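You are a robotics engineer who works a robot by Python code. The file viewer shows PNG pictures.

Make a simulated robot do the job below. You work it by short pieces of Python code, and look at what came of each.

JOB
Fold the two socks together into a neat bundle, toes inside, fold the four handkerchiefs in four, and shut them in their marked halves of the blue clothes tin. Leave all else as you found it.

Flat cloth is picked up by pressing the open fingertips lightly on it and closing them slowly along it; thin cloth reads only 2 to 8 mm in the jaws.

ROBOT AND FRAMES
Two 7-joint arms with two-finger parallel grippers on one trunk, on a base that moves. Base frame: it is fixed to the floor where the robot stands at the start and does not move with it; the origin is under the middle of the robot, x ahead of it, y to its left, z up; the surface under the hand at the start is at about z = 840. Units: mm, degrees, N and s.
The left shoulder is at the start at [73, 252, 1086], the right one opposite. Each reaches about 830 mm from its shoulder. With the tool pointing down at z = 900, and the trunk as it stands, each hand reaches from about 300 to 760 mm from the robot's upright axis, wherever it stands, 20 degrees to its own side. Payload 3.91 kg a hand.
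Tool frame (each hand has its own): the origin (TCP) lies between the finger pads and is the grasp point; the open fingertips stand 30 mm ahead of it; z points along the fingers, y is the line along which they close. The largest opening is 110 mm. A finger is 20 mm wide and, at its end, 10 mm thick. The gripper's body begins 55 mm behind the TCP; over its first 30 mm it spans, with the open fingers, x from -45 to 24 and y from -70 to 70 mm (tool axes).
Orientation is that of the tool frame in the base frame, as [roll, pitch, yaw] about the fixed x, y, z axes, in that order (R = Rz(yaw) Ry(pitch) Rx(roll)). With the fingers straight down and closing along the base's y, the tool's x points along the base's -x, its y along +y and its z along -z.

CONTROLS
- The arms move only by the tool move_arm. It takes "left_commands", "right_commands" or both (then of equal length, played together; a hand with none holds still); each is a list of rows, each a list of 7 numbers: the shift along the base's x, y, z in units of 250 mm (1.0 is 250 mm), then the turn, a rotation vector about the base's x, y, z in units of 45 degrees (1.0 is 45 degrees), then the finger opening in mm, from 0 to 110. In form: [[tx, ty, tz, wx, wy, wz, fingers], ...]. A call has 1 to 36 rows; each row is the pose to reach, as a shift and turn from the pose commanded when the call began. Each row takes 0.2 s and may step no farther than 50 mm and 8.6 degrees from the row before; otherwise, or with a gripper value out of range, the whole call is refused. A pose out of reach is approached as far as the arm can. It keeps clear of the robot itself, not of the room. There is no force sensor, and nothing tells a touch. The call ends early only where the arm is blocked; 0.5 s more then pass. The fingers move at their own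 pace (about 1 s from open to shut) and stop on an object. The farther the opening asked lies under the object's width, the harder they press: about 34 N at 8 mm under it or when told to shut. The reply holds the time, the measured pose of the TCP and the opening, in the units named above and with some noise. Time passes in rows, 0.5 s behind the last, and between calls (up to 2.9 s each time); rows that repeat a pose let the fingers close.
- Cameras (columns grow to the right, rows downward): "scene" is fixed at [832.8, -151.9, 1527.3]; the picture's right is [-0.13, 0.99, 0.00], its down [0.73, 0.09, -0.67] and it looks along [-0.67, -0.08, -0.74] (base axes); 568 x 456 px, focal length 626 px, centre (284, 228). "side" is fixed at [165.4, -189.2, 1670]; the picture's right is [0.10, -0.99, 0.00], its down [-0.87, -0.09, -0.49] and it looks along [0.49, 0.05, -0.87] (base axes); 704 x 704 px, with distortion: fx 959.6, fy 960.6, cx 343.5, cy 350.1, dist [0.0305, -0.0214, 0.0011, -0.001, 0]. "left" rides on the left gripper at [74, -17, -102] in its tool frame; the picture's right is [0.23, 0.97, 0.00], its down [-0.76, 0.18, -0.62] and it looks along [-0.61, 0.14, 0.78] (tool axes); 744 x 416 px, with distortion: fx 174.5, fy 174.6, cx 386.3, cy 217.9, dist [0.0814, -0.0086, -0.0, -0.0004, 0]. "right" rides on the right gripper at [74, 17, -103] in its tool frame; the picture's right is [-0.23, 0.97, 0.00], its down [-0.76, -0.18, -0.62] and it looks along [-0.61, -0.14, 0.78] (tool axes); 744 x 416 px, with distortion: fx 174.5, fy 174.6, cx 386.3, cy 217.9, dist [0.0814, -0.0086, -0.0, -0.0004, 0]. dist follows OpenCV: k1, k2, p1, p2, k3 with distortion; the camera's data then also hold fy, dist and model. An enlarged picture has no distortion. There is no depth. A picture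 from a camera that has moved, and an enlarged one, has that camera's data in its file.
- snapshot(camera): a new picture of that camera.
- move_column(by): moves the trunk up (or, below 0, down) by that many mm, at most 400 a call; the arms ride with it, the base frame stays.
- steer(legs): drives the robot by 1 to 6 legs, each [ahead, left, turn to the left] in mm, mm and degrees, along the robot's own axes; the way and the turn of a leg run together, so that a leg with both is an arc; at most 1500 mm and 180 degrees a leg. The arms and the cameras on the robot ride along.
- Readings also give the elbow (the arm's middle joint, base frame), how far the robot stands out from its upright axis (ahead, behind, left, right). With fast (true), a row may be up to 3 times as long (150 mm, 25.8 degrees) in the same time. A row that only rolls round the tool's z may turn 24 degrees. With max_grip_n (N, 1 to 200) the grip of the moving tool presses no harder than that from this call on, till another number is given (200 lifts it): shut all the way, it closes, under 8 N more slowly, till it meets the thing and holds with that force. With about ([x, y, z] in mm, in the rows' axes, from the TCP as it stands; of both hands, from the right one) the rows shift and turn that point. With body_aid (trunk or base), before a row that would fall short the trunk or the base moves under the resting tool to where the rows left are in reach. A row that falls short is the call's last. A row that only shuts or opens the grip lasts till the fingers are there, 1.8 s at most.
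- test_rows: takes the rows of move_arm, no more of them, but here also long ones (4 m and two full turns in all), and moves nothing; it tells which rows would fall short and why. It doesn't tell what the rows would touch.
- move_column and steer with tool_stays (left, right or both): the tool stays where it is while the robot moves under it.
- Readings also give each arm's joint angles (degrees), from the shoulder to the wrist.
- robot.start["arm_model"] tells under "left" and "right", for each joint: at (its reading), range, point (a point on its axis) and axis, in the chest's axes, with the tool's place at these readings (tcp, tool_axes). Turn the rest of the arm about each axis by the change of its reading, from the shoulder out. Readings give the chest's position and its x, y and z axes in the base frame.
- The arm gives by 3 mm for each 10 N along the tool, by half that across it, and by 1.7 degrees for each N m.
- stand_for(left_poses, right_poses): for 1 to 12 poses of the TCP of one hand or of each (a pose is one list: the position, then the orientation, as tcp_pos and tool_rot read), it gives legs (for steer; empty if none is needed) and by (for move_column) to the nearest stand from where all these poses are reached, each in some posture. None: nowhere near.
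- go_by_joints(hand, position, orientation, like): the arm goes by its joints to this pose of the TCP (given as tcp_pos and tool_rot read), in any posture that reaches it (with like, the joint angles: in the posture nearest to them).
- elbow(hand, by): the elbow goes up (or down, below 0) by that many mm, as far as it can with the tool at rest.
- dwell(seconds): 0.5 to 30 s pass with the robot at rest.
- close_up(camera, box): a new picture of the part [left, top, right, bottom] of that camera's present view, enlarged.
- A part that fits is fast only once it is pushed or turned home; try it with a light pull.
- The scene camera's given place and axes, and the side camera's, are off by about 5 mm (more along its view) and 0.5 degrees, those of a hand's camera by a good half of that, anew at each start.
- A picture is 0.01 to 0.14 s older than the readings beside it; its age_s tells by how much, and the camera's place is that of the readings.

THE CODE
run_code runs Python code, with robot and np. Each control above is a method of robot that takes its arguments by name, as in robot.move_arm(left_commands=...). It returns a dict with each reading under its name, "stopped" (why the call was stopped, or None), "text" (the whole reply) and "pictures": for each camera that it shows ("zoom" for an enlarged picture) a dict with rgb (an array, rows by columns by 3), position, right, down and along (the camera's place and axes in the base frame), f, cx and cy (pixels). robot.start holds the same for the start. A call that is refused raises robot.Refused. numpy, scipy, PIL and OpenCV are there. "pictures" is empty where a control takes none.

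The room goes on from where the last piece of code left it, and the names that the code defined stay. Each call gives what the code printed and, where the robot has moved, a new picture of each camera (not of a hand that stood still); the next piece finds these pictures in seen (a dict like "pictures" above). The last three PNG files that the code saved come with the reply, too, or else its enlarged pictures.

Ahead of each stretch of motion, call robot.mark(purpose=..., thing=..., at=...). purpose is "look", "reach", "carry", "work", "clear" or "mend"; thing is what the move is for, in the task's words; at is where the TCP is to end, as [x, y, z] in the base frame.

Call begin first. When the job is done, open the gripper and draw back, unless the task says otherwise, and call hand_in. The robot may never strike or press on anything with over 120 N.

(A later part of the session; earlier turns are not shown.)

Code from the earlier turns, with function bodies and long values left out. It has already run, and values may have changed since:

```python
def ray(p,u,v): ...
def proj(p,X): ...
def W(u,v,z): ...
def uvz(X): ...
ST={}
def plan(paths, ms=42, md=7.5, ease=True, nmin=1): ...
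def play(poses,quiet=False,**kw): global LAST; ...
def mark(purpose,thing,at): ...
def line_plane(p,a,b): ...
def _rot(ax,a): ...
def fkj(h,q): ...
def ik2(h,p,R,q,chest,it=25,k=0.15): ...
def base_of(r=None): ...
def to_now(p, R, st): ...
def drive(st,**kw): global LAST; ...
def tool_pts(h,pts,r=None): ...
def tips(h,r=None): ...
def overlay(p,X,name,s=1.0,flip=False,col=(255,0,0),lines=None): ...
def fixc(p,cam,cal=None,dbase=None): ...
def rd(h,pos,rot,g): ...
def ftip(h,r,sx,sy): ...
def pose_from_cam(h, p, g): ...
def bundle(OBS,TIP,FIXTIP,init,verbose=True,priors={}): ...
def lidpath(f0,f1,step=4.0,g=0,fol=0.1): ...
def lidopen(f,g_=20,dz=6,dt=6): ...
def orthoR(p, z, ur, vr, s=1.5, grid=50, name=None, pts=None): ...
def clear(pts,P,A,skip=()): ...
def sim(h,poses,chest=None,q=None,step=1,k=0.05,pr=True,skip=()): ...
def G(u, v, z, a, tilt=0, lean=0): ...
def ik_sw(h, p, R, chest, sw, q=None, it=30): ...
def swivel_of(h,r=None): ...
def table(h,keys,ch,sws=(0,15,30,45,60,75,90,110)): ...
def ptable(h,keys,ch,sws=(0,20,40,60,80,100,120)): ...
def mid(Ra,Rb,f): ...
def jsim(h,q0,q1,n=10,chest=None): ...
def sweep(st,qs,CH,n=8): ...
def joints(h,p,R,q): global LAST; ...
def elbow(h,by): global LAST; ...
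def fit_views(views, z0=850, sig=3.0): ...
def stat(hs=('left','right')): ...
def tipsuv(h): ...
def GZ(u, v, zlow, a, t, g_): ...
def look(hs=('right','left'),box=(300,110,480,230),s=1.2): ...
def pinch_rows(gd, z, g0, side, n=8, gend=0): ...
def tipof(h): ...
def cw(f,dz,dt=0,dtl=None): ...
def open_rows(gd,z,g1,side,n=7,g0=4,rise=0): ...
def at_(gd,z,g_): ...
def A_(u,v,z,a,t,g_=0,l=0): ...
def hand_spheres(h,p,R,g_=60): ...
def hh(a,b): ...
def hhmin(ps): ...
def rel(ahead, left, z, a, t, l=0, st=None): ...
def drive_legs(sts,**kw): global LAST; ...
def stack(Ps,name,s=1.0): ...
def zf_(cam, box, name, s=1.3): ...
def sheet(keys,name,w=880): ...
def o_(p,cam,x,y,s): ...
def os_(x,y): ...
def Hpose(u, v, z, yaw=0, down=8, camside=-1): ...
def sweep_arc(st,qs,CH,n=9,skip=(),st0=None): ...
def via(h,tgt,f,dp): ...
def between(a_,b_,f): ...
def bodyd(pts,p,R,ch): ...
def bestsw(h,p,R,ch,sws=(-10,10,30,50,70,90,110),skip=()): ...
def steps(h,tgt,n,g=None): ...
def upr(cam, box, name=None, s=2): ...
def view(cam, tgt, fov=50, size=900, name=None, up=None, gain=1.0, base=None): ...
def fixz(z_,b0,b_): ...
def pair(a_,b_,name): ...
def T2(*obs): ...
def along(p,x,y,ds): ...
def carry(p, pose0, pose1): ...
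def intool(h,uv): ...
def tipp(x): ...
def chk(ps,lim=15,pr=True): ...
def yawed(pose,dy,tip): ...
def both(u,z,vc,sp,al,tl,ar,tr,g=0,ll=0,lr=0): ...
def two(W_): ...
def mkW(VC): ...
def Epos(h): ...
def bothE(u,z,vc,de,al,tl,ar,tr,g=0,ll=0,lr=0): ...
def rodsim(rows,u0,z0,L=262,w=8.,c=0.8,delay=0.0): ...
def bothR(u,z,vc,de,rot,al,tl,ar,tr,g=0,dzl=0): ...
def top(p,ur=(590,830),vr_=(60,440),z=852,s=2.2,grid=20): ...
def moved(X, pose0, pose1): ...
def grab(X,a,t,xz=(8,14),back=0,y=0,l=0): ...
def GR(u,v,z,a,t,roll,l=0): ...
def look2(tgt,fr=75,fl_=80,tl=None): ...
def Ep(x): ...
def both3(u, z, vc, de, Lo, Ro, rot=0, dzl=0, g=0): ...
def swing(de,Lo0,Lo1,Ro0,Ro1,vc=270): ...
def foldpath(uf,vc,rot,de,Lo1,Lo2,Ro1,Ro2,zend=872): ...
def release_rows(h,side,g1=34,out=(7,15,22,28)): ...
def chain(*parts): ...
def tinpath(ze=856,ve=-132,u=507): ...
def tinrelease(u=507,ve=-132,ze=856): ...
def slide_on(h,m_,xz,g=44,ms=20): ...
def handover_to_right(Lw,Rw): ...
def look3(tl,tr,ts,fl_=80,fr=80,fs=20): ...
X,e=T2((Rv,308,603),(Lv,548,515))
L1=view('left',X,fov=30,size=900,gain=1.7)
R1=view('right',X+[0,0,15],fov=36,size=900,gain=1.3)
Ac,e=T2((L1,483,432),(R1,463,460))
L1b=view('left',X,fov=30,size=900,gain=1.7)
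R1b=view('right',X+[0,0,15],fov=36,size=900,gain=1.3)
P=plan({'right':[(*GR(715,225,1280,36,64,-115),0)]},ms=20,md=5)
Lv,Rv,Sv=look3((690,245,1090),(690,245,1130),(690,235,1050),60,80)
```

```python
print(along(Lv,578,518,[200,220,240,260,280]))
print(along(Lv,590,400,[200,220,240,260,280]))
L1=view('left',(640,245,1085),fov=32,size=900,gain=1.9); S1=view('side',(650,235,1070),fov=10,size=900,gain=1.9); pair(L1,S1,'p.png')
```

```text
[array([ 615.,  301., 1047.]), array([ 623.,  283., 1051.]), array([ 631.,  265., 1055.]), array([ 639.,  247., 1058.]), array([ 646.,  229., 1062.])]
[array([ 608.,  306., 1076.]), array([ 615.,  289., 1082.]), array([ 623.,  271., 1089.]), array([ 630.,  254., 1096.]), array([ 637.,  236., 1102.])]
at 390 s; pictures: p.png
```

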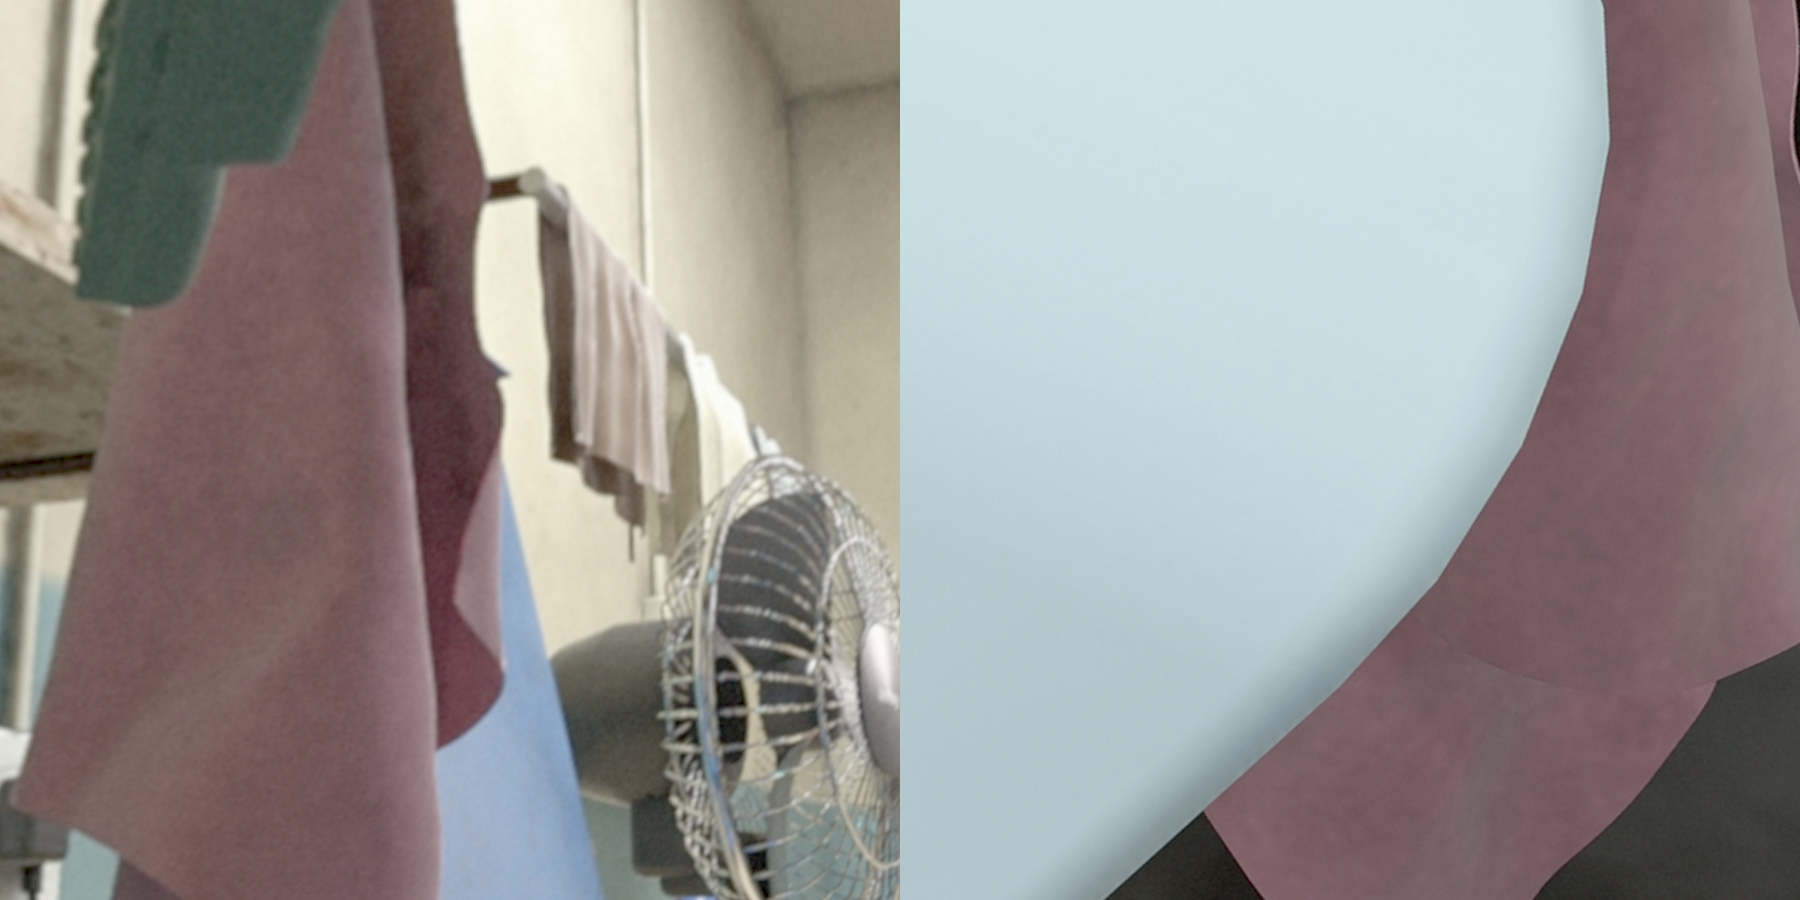

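```python
Ac,e=T2((L1,455,600),(S1,512,618)); print(Ac,e)
print('hem',T2((L1,503,680),(S1,640,680)),T2((L1,440,748),(S1,800,682)))
print('main hem/fold low',T2((Lv,612,800),(Sv,262,545)),'lowest',along(Sv,341,584,[900,950,1000]))
d0=np.linalg.norm(W(*Ac)-L1['position']); print(d0)
for yy,xe,xf in ((400,503,408),(300,474,402),(180,487,392),(20,456,372)):
    dd=d0+(600-yy)*0.11
    a_,b_=along(L1,xe,yy,[dd])[0],along(L1,xf,yy,[dd])[0]; print(a_,b_,np.linalg.norm(a_-b_).round())
```

```text
[ 644.8  216.7 1058.8] [7.8, 7.8]
hem (array([ 648.3,  193.5, 1050.5]), [3.0, 3.0]) (array([ 669.9,  177.6, 1040.4]), [1.6, 1.6])
main hem/fold low (array([632.9, 239.7, 971.3]), [2.2, 2.2]) lowest [array([646., 206., 952.]), array([670., 225., 912.]), array([694., 243., 872.])]
289.8685507182387
[ 646.  205. 1106.] [ 663.  213. 1106.] 19.0
[ 652.  204. 1129.] [ 666.  210. 1129.] 15.0
[ 650.  201. 1157.] [ 669.  209. 1157.] 21.0
[ 656.  204. 1195.] [ 673.  212. 1195.] 19.0
at 390 s; pictures: none, as the robot has not moved
```

```python
P=plan({'left':[(*G(606,300,1100,-58,86),30)]},ms=18,md=4)
if chk(P):
    mark('reach','pink handkerchief',W(640,245,1065))
    play(P,quiet=True); stat(['left'])
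    L2=view('left',(645,235,1080),fov=44,size=900,gain=1.9); pair(L1,L2,'p.png')
```

```text
left clear (45, 'rpost', 'fa', 0) margin 18 err 0.0 body 117 q [ 13.   5.   6. 126.  75. -75. -44.] elb [245. 451. 931.]
rows 7 hand-hand 190
left tip [ 606.8  299.9 1099.9] tip-cmd [ 0.8 -0.1 -0.1] (107, 'rb3', 'fa') sw 4 g 30.3
at 392 s; pictures: scene, left, side, p.png
```

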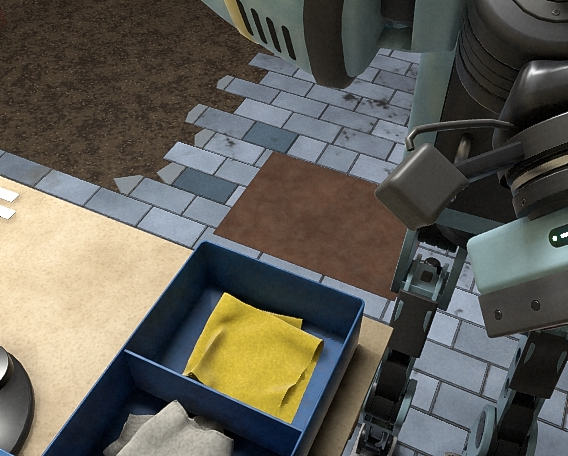

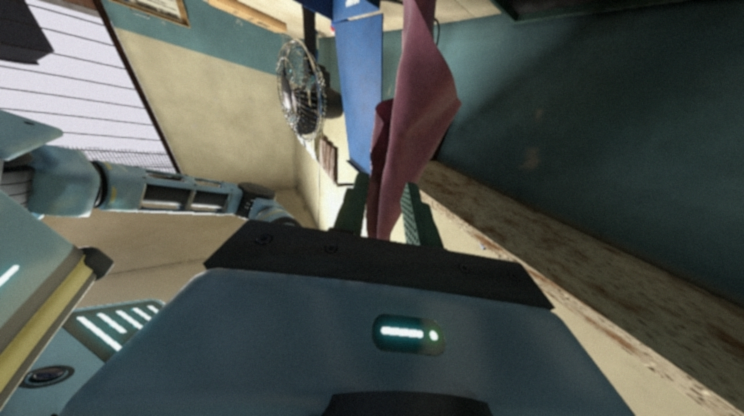

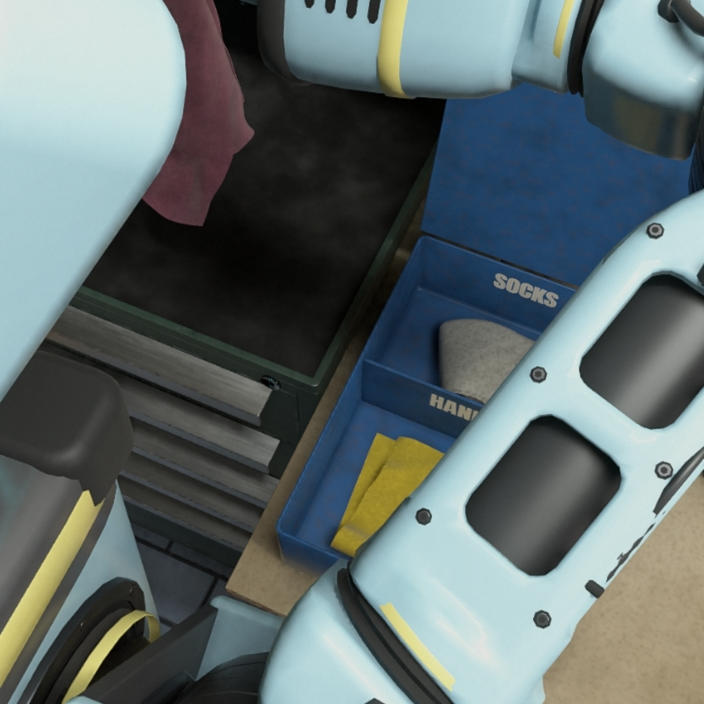

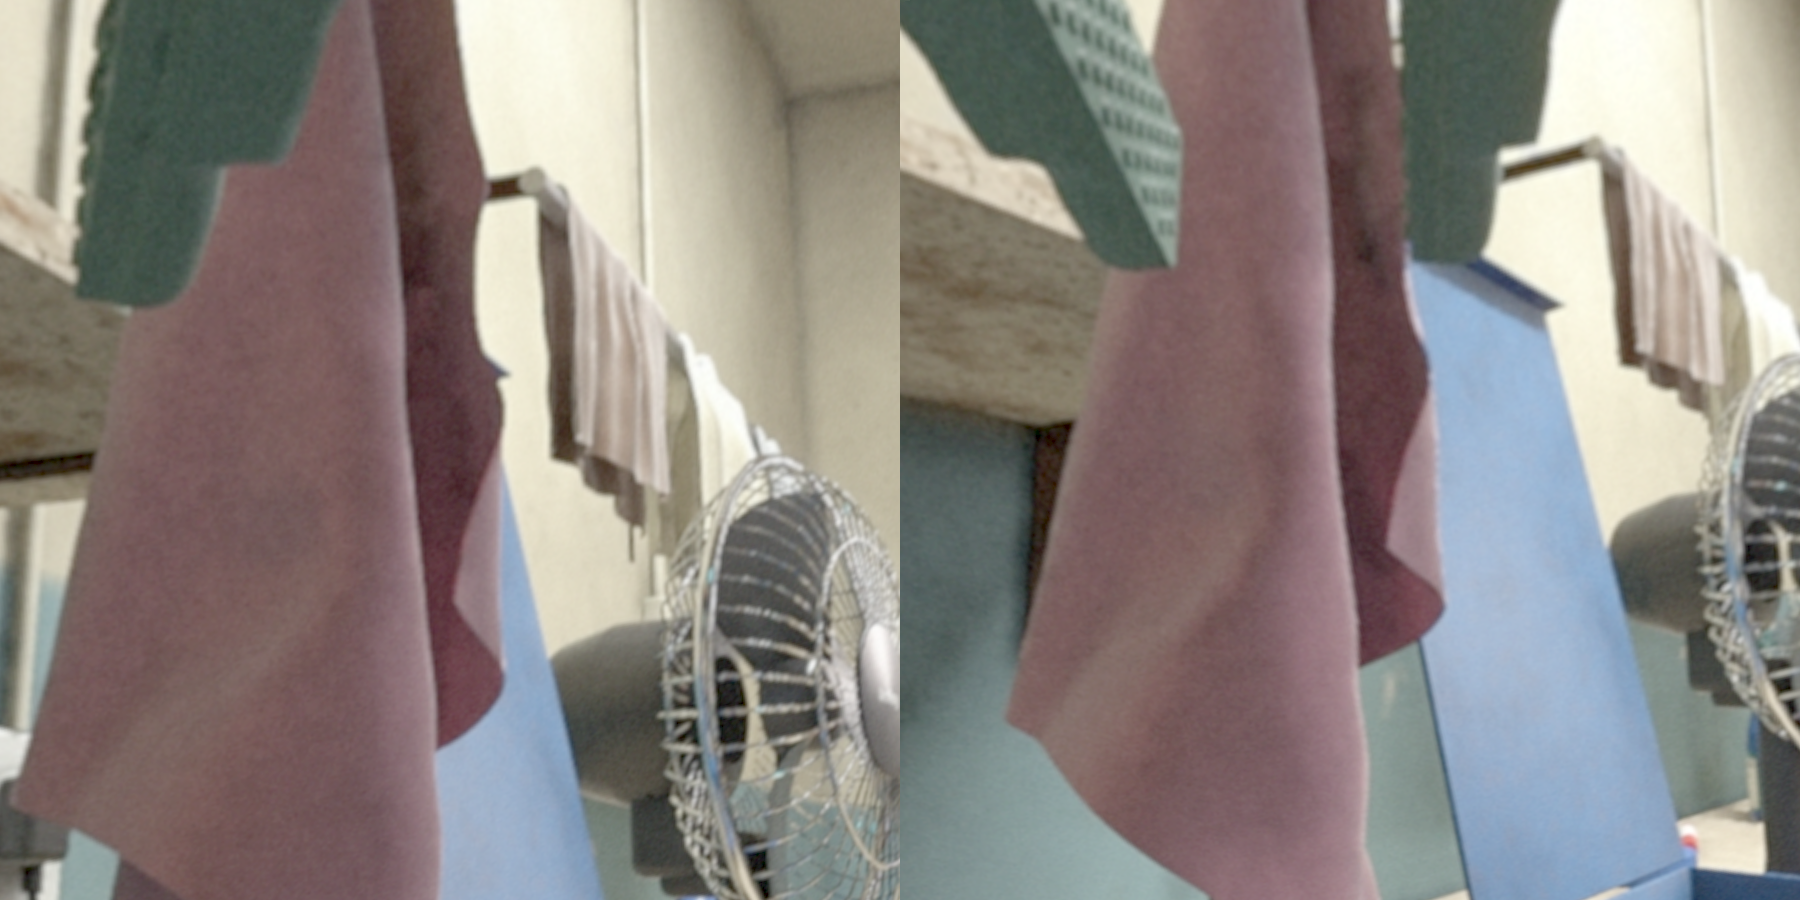

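```python
L3=view('left',(645,235,1080),fov=44,size=900,gain=1.9); S3=view('side',(650,235,1070),fov=10,size=900,gain=2.2); pair(L3,S3,'p.png')
for n,a_,b_ in (('corner',(455,600),(487,550)),('bump',(503,400),(528,365)),('hem',(503,680),(544,605)),('leftend',(12,805),(107,720)),('fold1',(408,400),(436,365)),('fold2',(426,600),(452,550))):
    X,e=T2((L1,*a_),(L2,*b_)); print(n,X,e,intool('left',X),proj(S3,W(*X)[None]).round())
```

```text
corner [ 652.5  212.  1064.1] [1.5, 1.5] [ 28.9  -7.2 131.5] [[570. 534.]]
bump [ 645.5  204.9 1105.4] [1.0, 1.0] [-12.5 -16.9 131. ] [[582. 399.]]
hem [ 652.4  188.6 1052.7] [0.7, 0.7] [ 38.9 -19.7 152.1] [[683. 652.]]
leftend [ 715.6  259.1 1026.8] [0.3, 0.3] [ 66.6  71.3 127.6] [[584. 345.]]
fold1 [ 659.1  220.9 1103.2] [0.3, 0.3] [ -9.8   3.1 124.8] [[557. 312.]]
fold2 [ 654.1  222.3 1062.8] [1.1, 1.1] [ 30.7  -0.4 123.8] [[527. 503.]]
at 393 s; pictures: p.png
```

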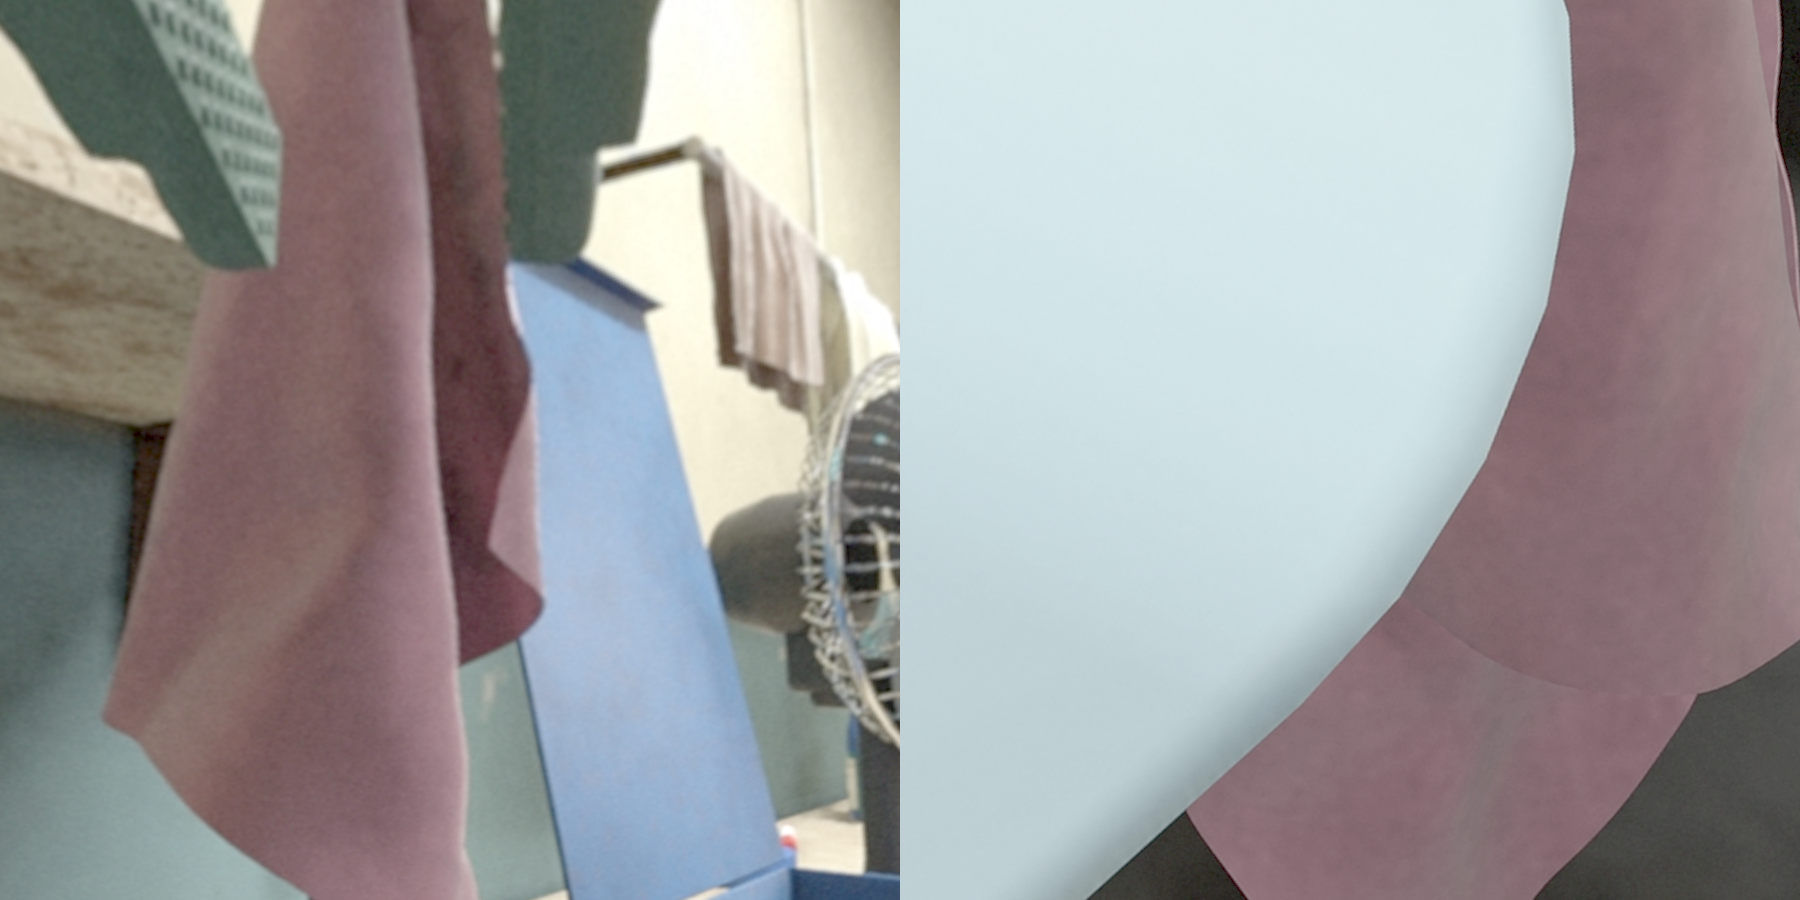

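```python
for n,xy in (('corner',(487,550)),('hem',(544,605)),('bump',(528,365))):
    for X in along(L3,*xy,[180,195,210,225,240,255]): print(n,X,proj(S3,W(*X)[None]).round(),intool('left',X))
```

```text
corner [ 618.  262. 1056.] [[193. 542.]] [ 41.2 -10.   71.6]
corner [ 626.  249. 1058.] [[287. 544.]] [ 38.1 -10.1  86.6]
corner [ 635.  237. 1059.] [[380. 543.]] [ 36.1  -8.8 101.5]
corner [ 643.  225. 1061.] [[469. 542.]] [ 33.1  -8.4 115.7]
corner [ 652.  212. 1063.] [[568. 540.]] [ 30.   -7.6 131.3]
corner [ 660.  200. 1064.] [[659. 543.]] [ 28.   -7.2 145.7]
hem [ 611.  256. 1047.] [[194. 622.]] [ 50.1 -19.1  73.6]
hem [ 619.  243. 1048.] [[288. 628.]] [ 48.  -19.2  88.7]
hem [ 626.  231. 1049.] [[373. 635.]] [ 46.1 -19.6 102.5]
hem [ 634.  218. 1050.] [[467. 641.]] [ 44.  -19.7 117.7]
hem [ 642.  205. 1051.] [[562. 647.]] [ 41.9 -19.8 132.8]
hem [ 650.  192. 1052.] [[657. 654.]] [ 39.9 -19.9 148. ]
bump [ 609.  263. 1085.] [[143. 446.]] [ 12.7 -17.1  63.9]
bump [ 617.  250. 1089.] [[239. 439.]] [  7.6 -17.2  78.9]
bump [ 624.  238. 1093.] [[327. 432.]] [  2.6 -17.6  92.5]
bump [ 632.  226. 1097.] [[419. 422.]] [ -2.3 -17.2 106.6]
bump [ 640.  214. 1101.] [[513. 411.]] [ -7.3 -16.7 120.7]
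bump [ 647.  202. 1105.] [[603. 404.]] [-12.3 -17.2 134.2]
at 393 s; pictures: none, as the robot has not moved
```

```python
aa=-76; g_=26
Bp=np.array([637,219,1098.])
# edge lies 5 mm outside the inner pad
ent=grab(Bp,aa,86,xz=(0,14),y=g_/2-5); pre=grab(Bp,aa,86,xz=(0,14),y=g_/2-5,back=42)
P=plan({'left':[(*pre,g_)]},ms=18,md=5)
if chk(chain(lambda:P,lambda:plan({'left':[(*ent,g_)]}))):
    play(P,quiet=True); stat(['left'])
    L4=view('left',(642,220,1090),fov=50,size=900,gain=1.9); S4=view('side',(640,235,1080),fov=10,size=900,gain=2.2); pair(L4,S4,'p.png')
```

```text
left clear (109, 'rpost', 'fa', 0) margin 20 err 0.0 body 106 q [ 25.   1.  -6. 109.  80. -79. -51.] elb [316. 428. 952.]
rows 6 hand-hand 138
left tip [ 623.7  242.1 1099.5] tip-cmd [ 0.7 -0.2 -0.4] (127, 'rpost', 'fa') sw 5 g 26.4
at 395 s; pictures: scene, left, side, p.png
```

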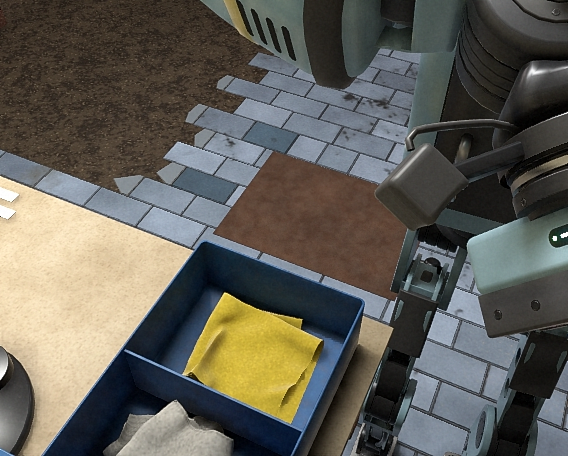

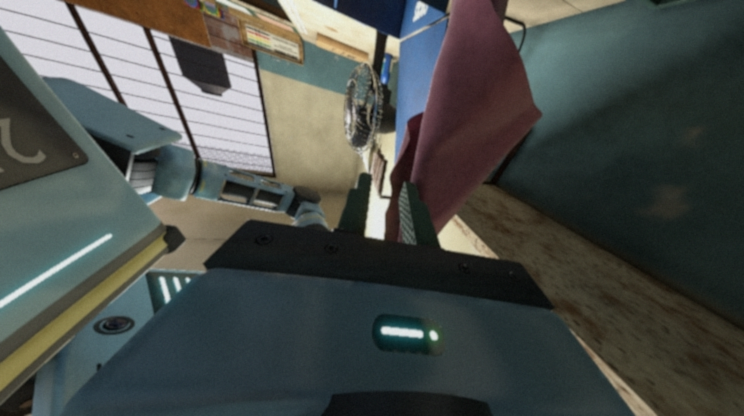

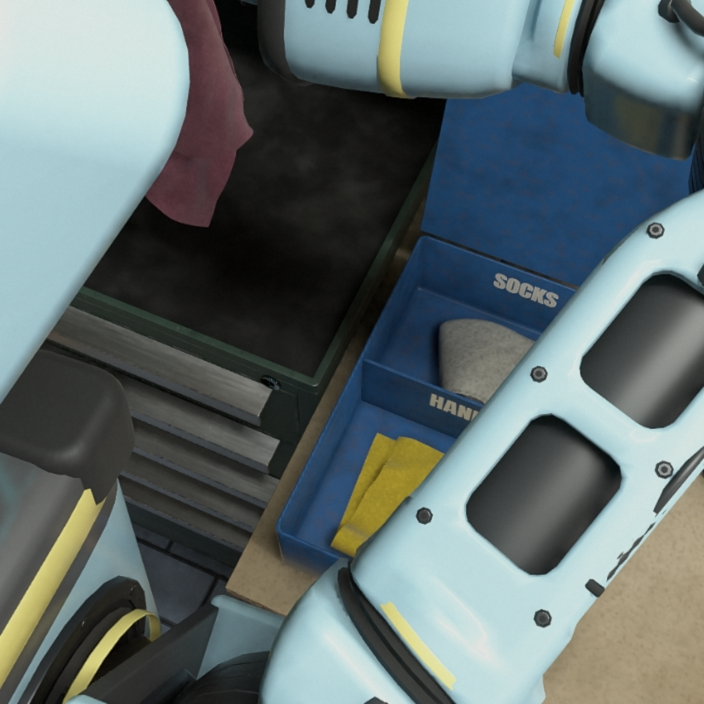

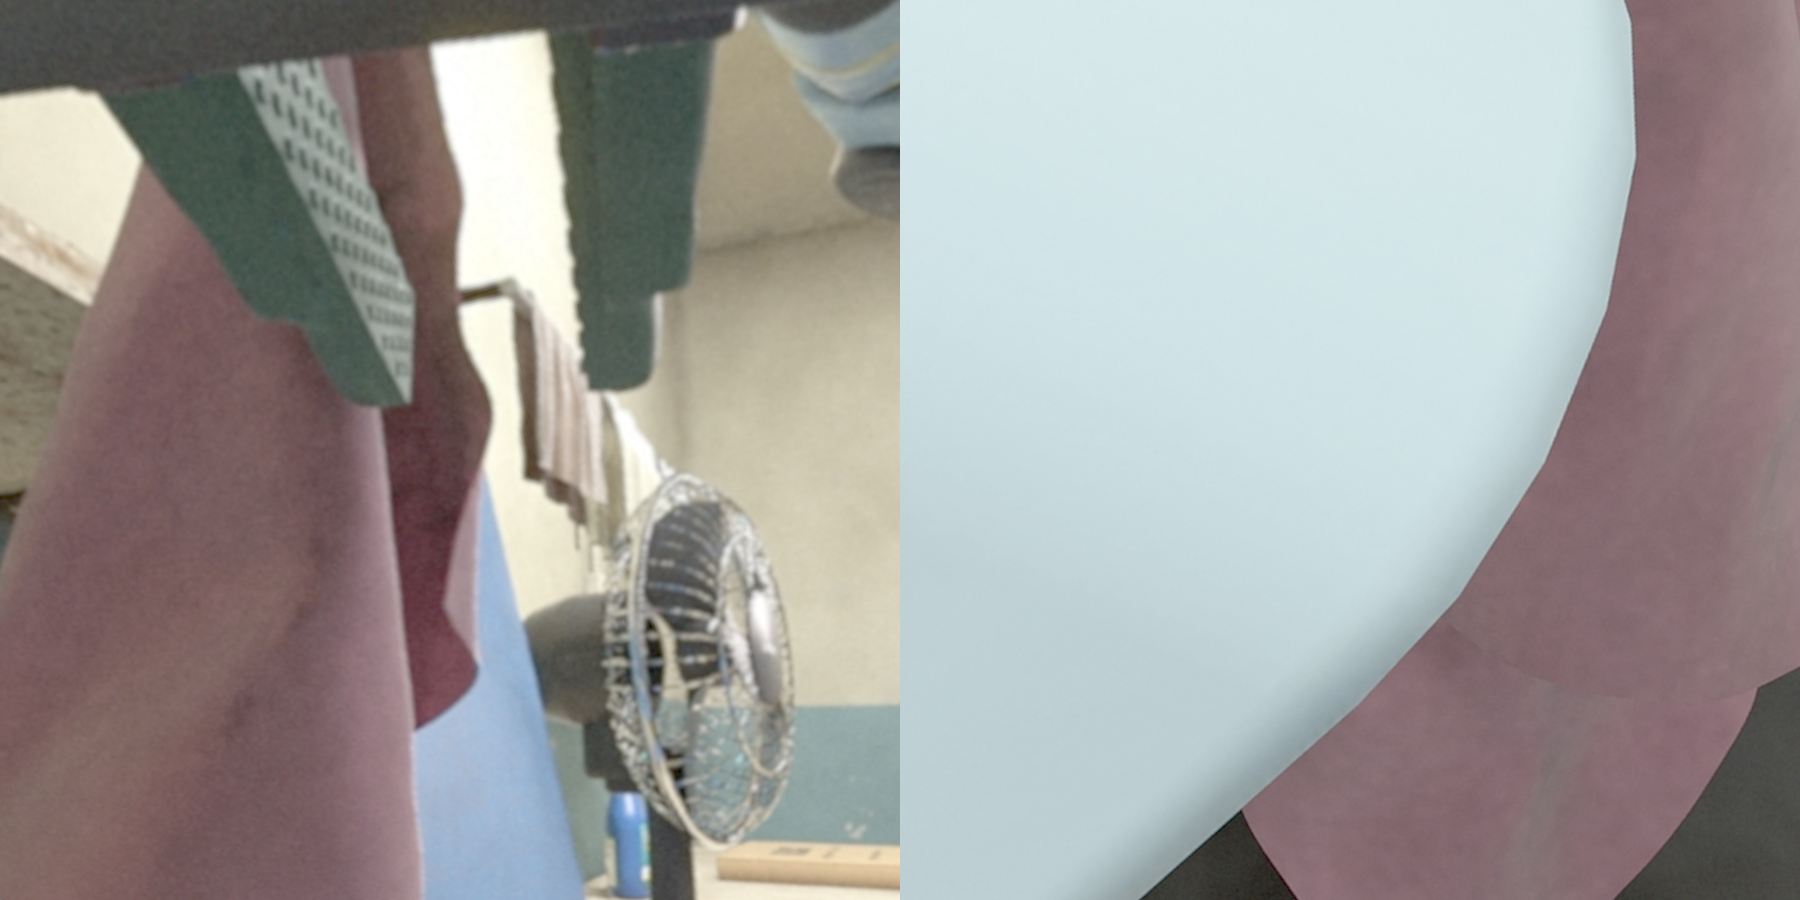

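```python
L5=view('left',(642,220,1090),fov=50,size=900,gain=1.9); pair(L4,L5,'p.png')
for n,a_,b_ in (('corner',(487,550),(445,603)),('bump',(528,365),(492,410)),('fold1',(436,365),(384,420)),('fold2',(452,550),(402,603))):
    X,e=T2((L3,*a_),(L4,*b_)); print(n,X,e,intool('left',X),[intool('left',x) for x in along(L4,*b_,[160,175,190])])
```

```text
corner [ 636.   235.2 1059.3] [0.1, 0.1] [39.7 10.9 42.8] [array([38.6, 11.6, 48.2]), array([35.7, 14.3, 62.1]), array([31.6, 16.7, 76.9])]
bump [ 632.4  224.1 1096.4] [1.5, 1.5] [ 2.   4.8 50.1] [array([ 8.2,  3.1, 38.8]), array([ 2.2,  4.6, 53.2]), array([-3.8,  6.3, 66.7])]
fold1 [ 654.1  225.4 1098.5] [2.8, 2.8] [-0.4 26.1 53.9] [array([10.3, 20.1, 37. ]), array([ 4.4, 24. , 50. ]), array([-1.5, 27.9, 62.9])]
fold2 [ 642.4  237.6 1059.4] [0.2, 0.2] [39.7 17.7 42. ] [array([38.7, 19.1, 47. ]), array([35.7, 21.8, 60.9]), array([31.8, 25.5, 75. ])]
at 395 s; pictures: p.png
```

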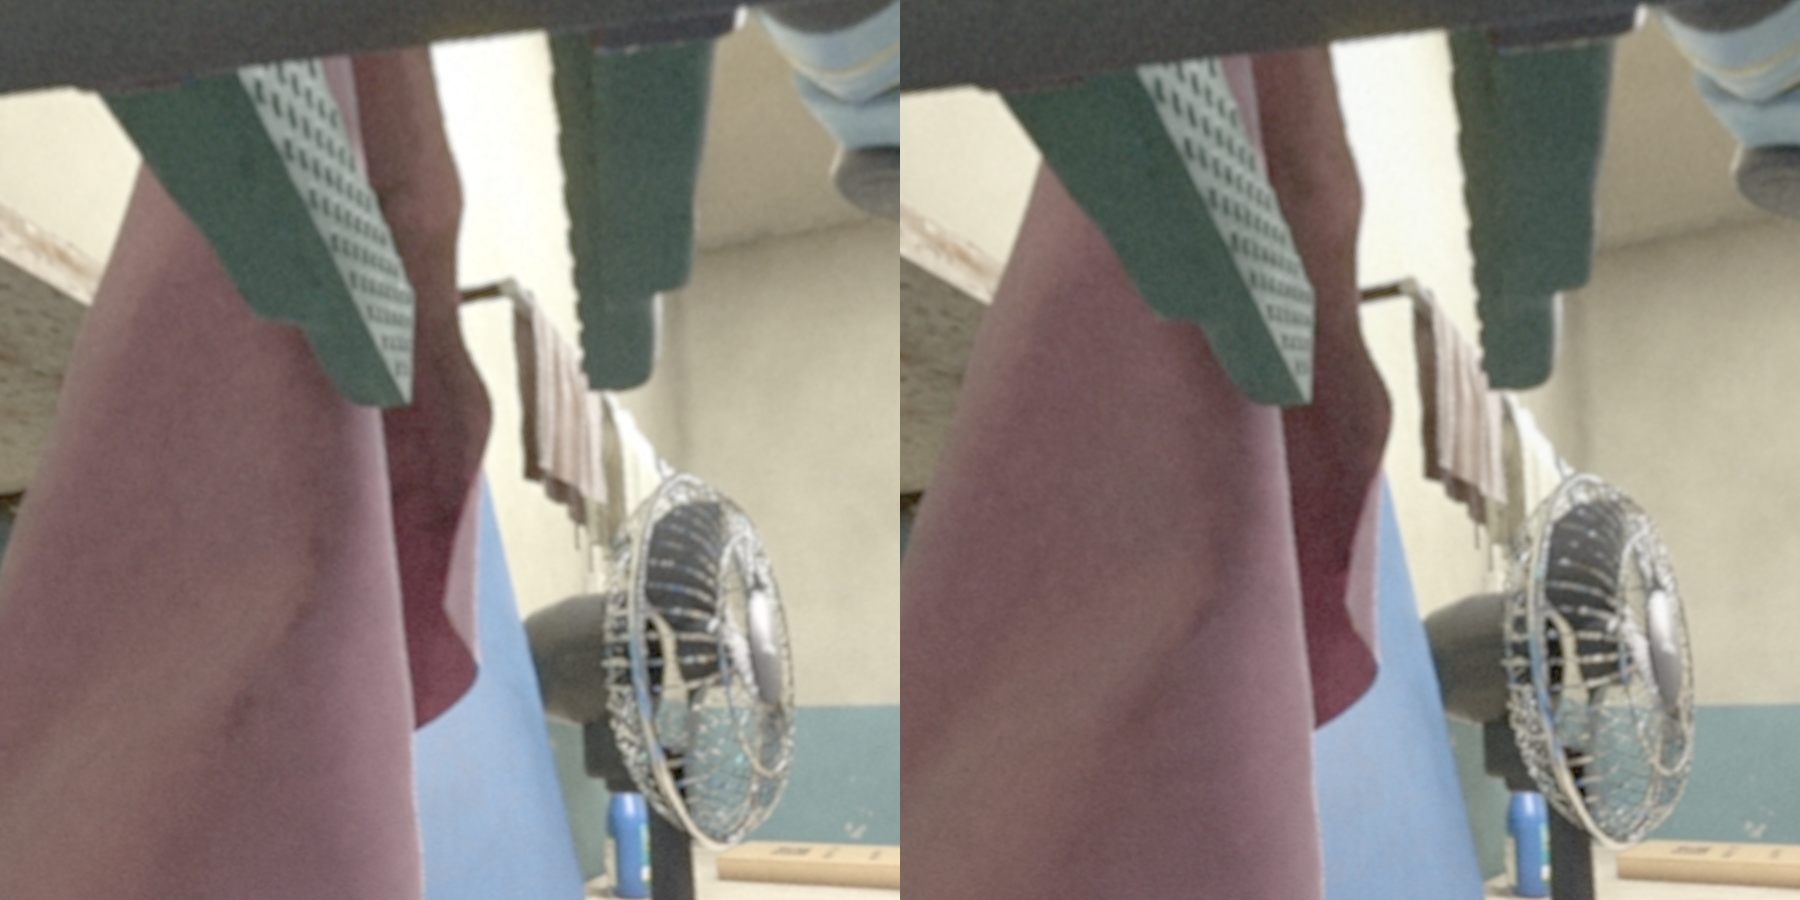

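```python
p,R,_=ST['left']
offs=[(0,-2.5,8),(0,-2.5,24),(1,-3,38),(8,-6,38),(20,-9,37),(31,-10,36),(36,-10,35)]
rows=[(p+R.apply(o),R,26.) for o in offs]
if chk({'left':rows}):
    play({'left':rows},quiet=True); stat(['left'])
    L5=view('left',(636,228,1062),fov=40,size=900,gain=2); S5=view('side',(640,225,1070),fov=10,size=900,gain=2.2); pair(L5,S5,'p.png')
```

```text
left clear (121, 'cab', 'fa', 6) margin 24 err 0.0 body 98 q [ 21.   1.  -5. 108.  81. -79. -57.] elb [291. 429. 942.]
rows 7 hand-hand 140
left tip [ 622.4  208.2 1061.3] tip-cmd [ 1.3 -0.2 -0.2] (121, 'cab', 'fa') sw 3 g 26.4
at 398 s; pictures: scene, left, side, p.png
```

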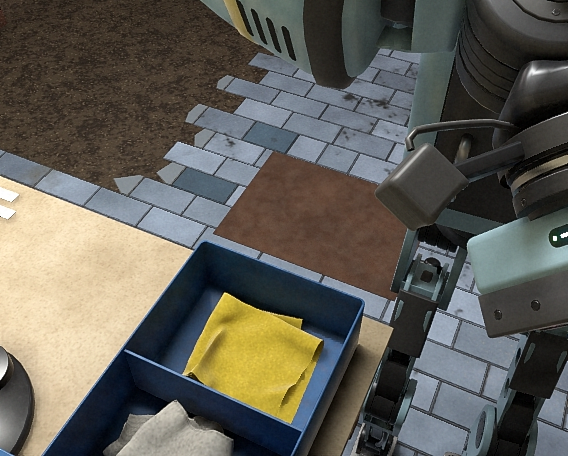

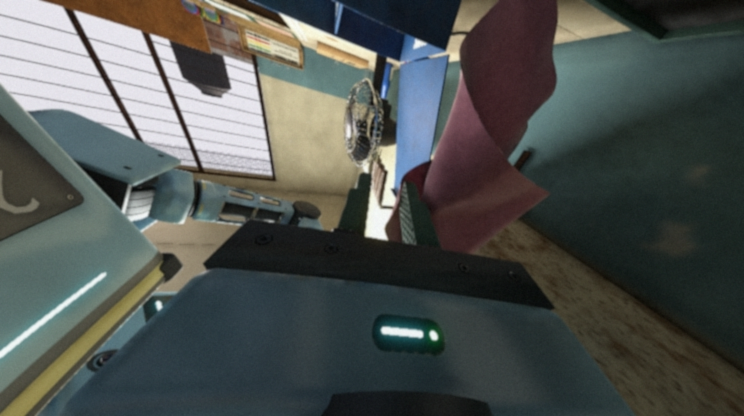

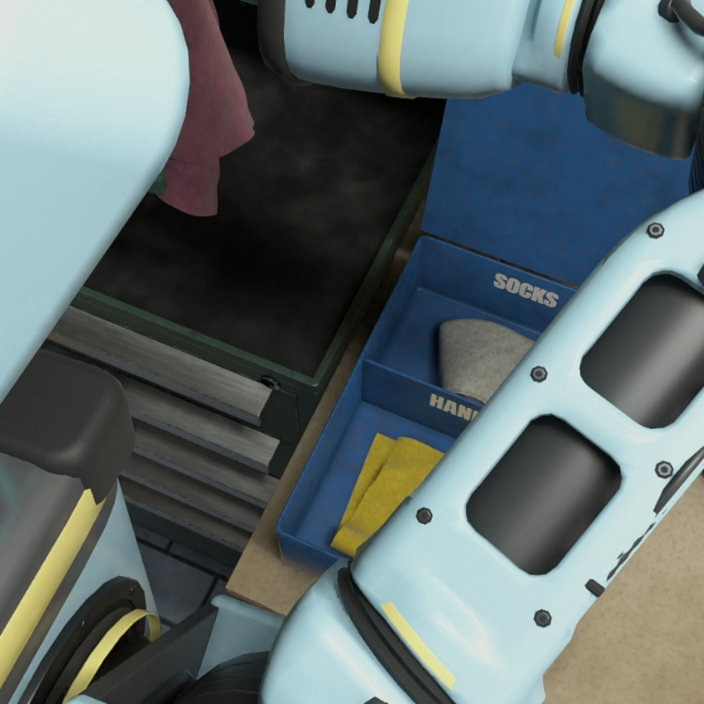

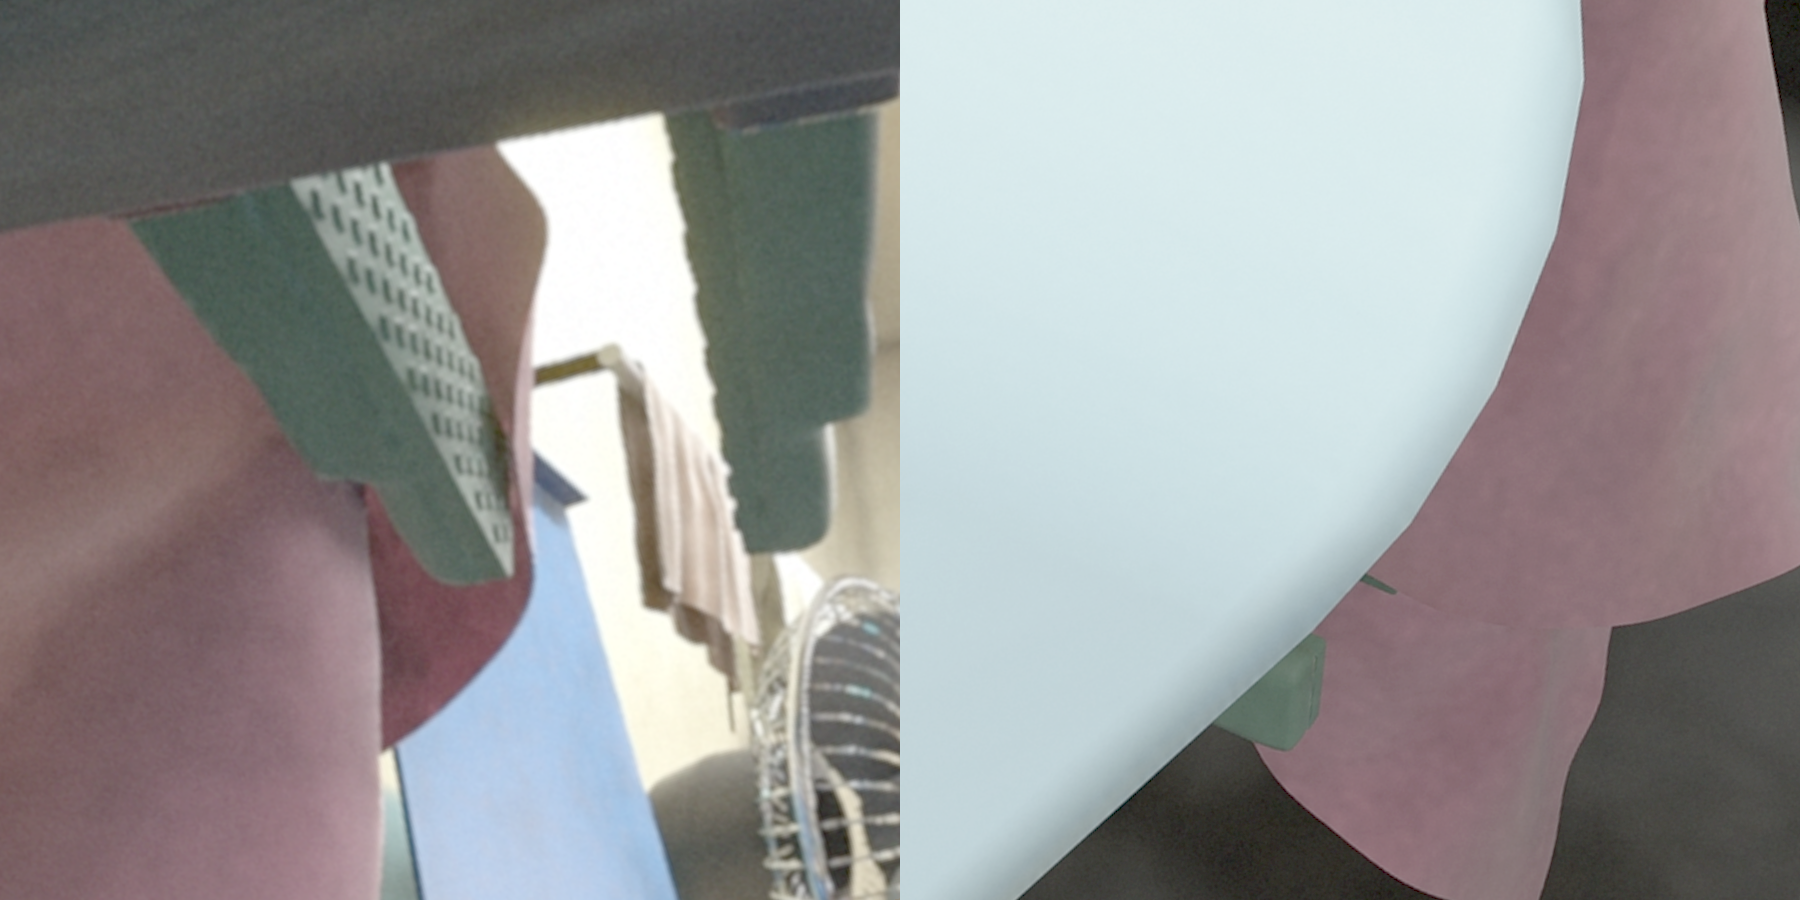

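```python
L6=view('left',uvz(ST['left'][0]+ST['left'][1].apply([0,12,20])),fov=18,size=900,gain=2.2,name='p.png')
def onpad(pic,h,x,y,yy):
    o,d=ray(pic,x,y); p,R,_=ST[h]; o=R.inv().apply(o-p); d=R.inv().apply(d); return (o+d*(yy-o[1])/d[1]).round(1)
for xy in ((511,470),(520,520),(533,570)): print([onpad(L5,'left',*xy,yy) for yy in (9,11,12.5)])
```

```text
[array([11.4,  9. ,  2.3]), array([ 6.4, 11. , 10.9]), array([ 2.7, 12.5, 17.4])]
[array([15.2,  9. ,  6.3]), array([10.5, 11. , 15.2]), array([ 7. , 12.5, 21.9])]
[array([18.1,  9. , 12.3]), array([13.7, 11. , 21.7]), array([10.3, 12.5, 28.8])]
at 398 s; pictures: p.png
```

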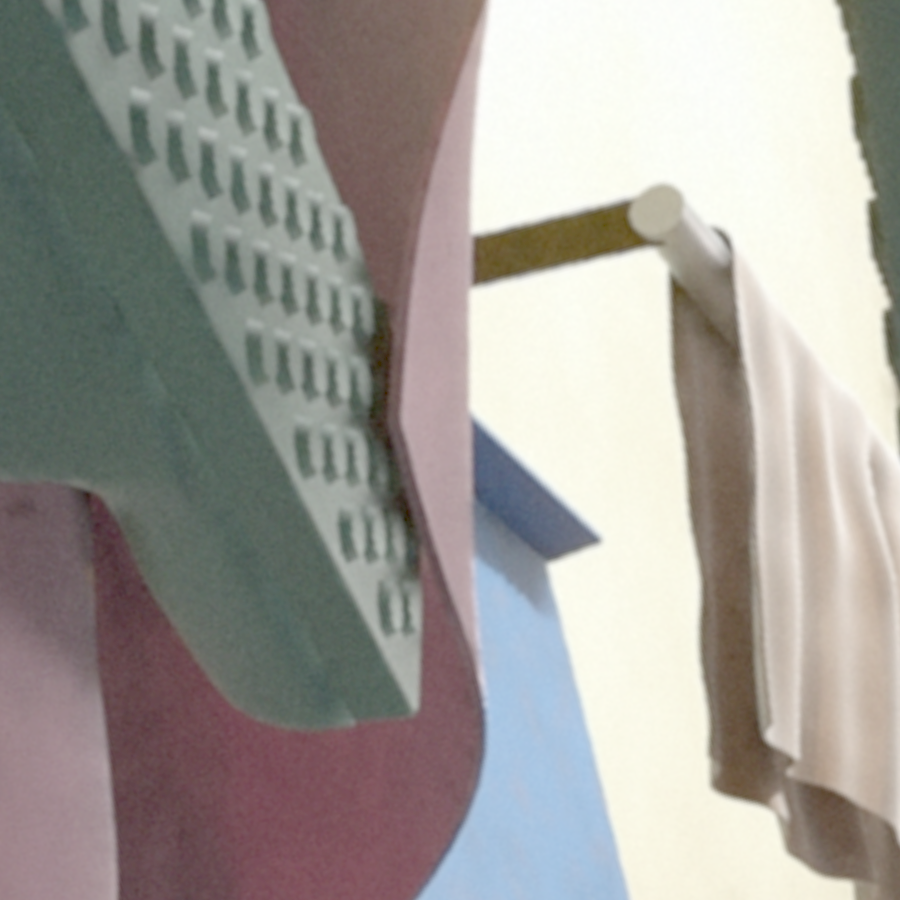

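```python
print(onpad(L6,'left',415,715,13),onpad(L6,'left',422,540,13),onpad(L6,'left',397,415,11))
p,R,_=ST['left']
rows=[(p+R.apply([-2,2,3]),R,24.),(p+R.apply([-2,6,3]),R,14.),(p+R.apply([-2,10,3]),R,6.),(p+R.apply([-2,11,3]),R,0.),(p+R.apply([-2,11,3]),R,0.)]
play({'left':rows},quiet=True,max_grip_n=25); stat(['left'])
L5=view('left',(636,228,1062),fov=40,size=900,gain=2); S5=view('side',(640,225,1070),fov=10,size=900,gain=2.2); pair(L5,S5,'p.png')
```

```text
[16.1 13.  17.8] [ 6.1 13.  18.4] [ 7.2 11.   4.3]
left tip [ 633.7  208.2 1063.3] tip-cmd [1.1 0.2 0.1] (118, 'cab', 'fa') sw 3 g 1.9
at 400 s; pictures: scene, left, side, p.png
```

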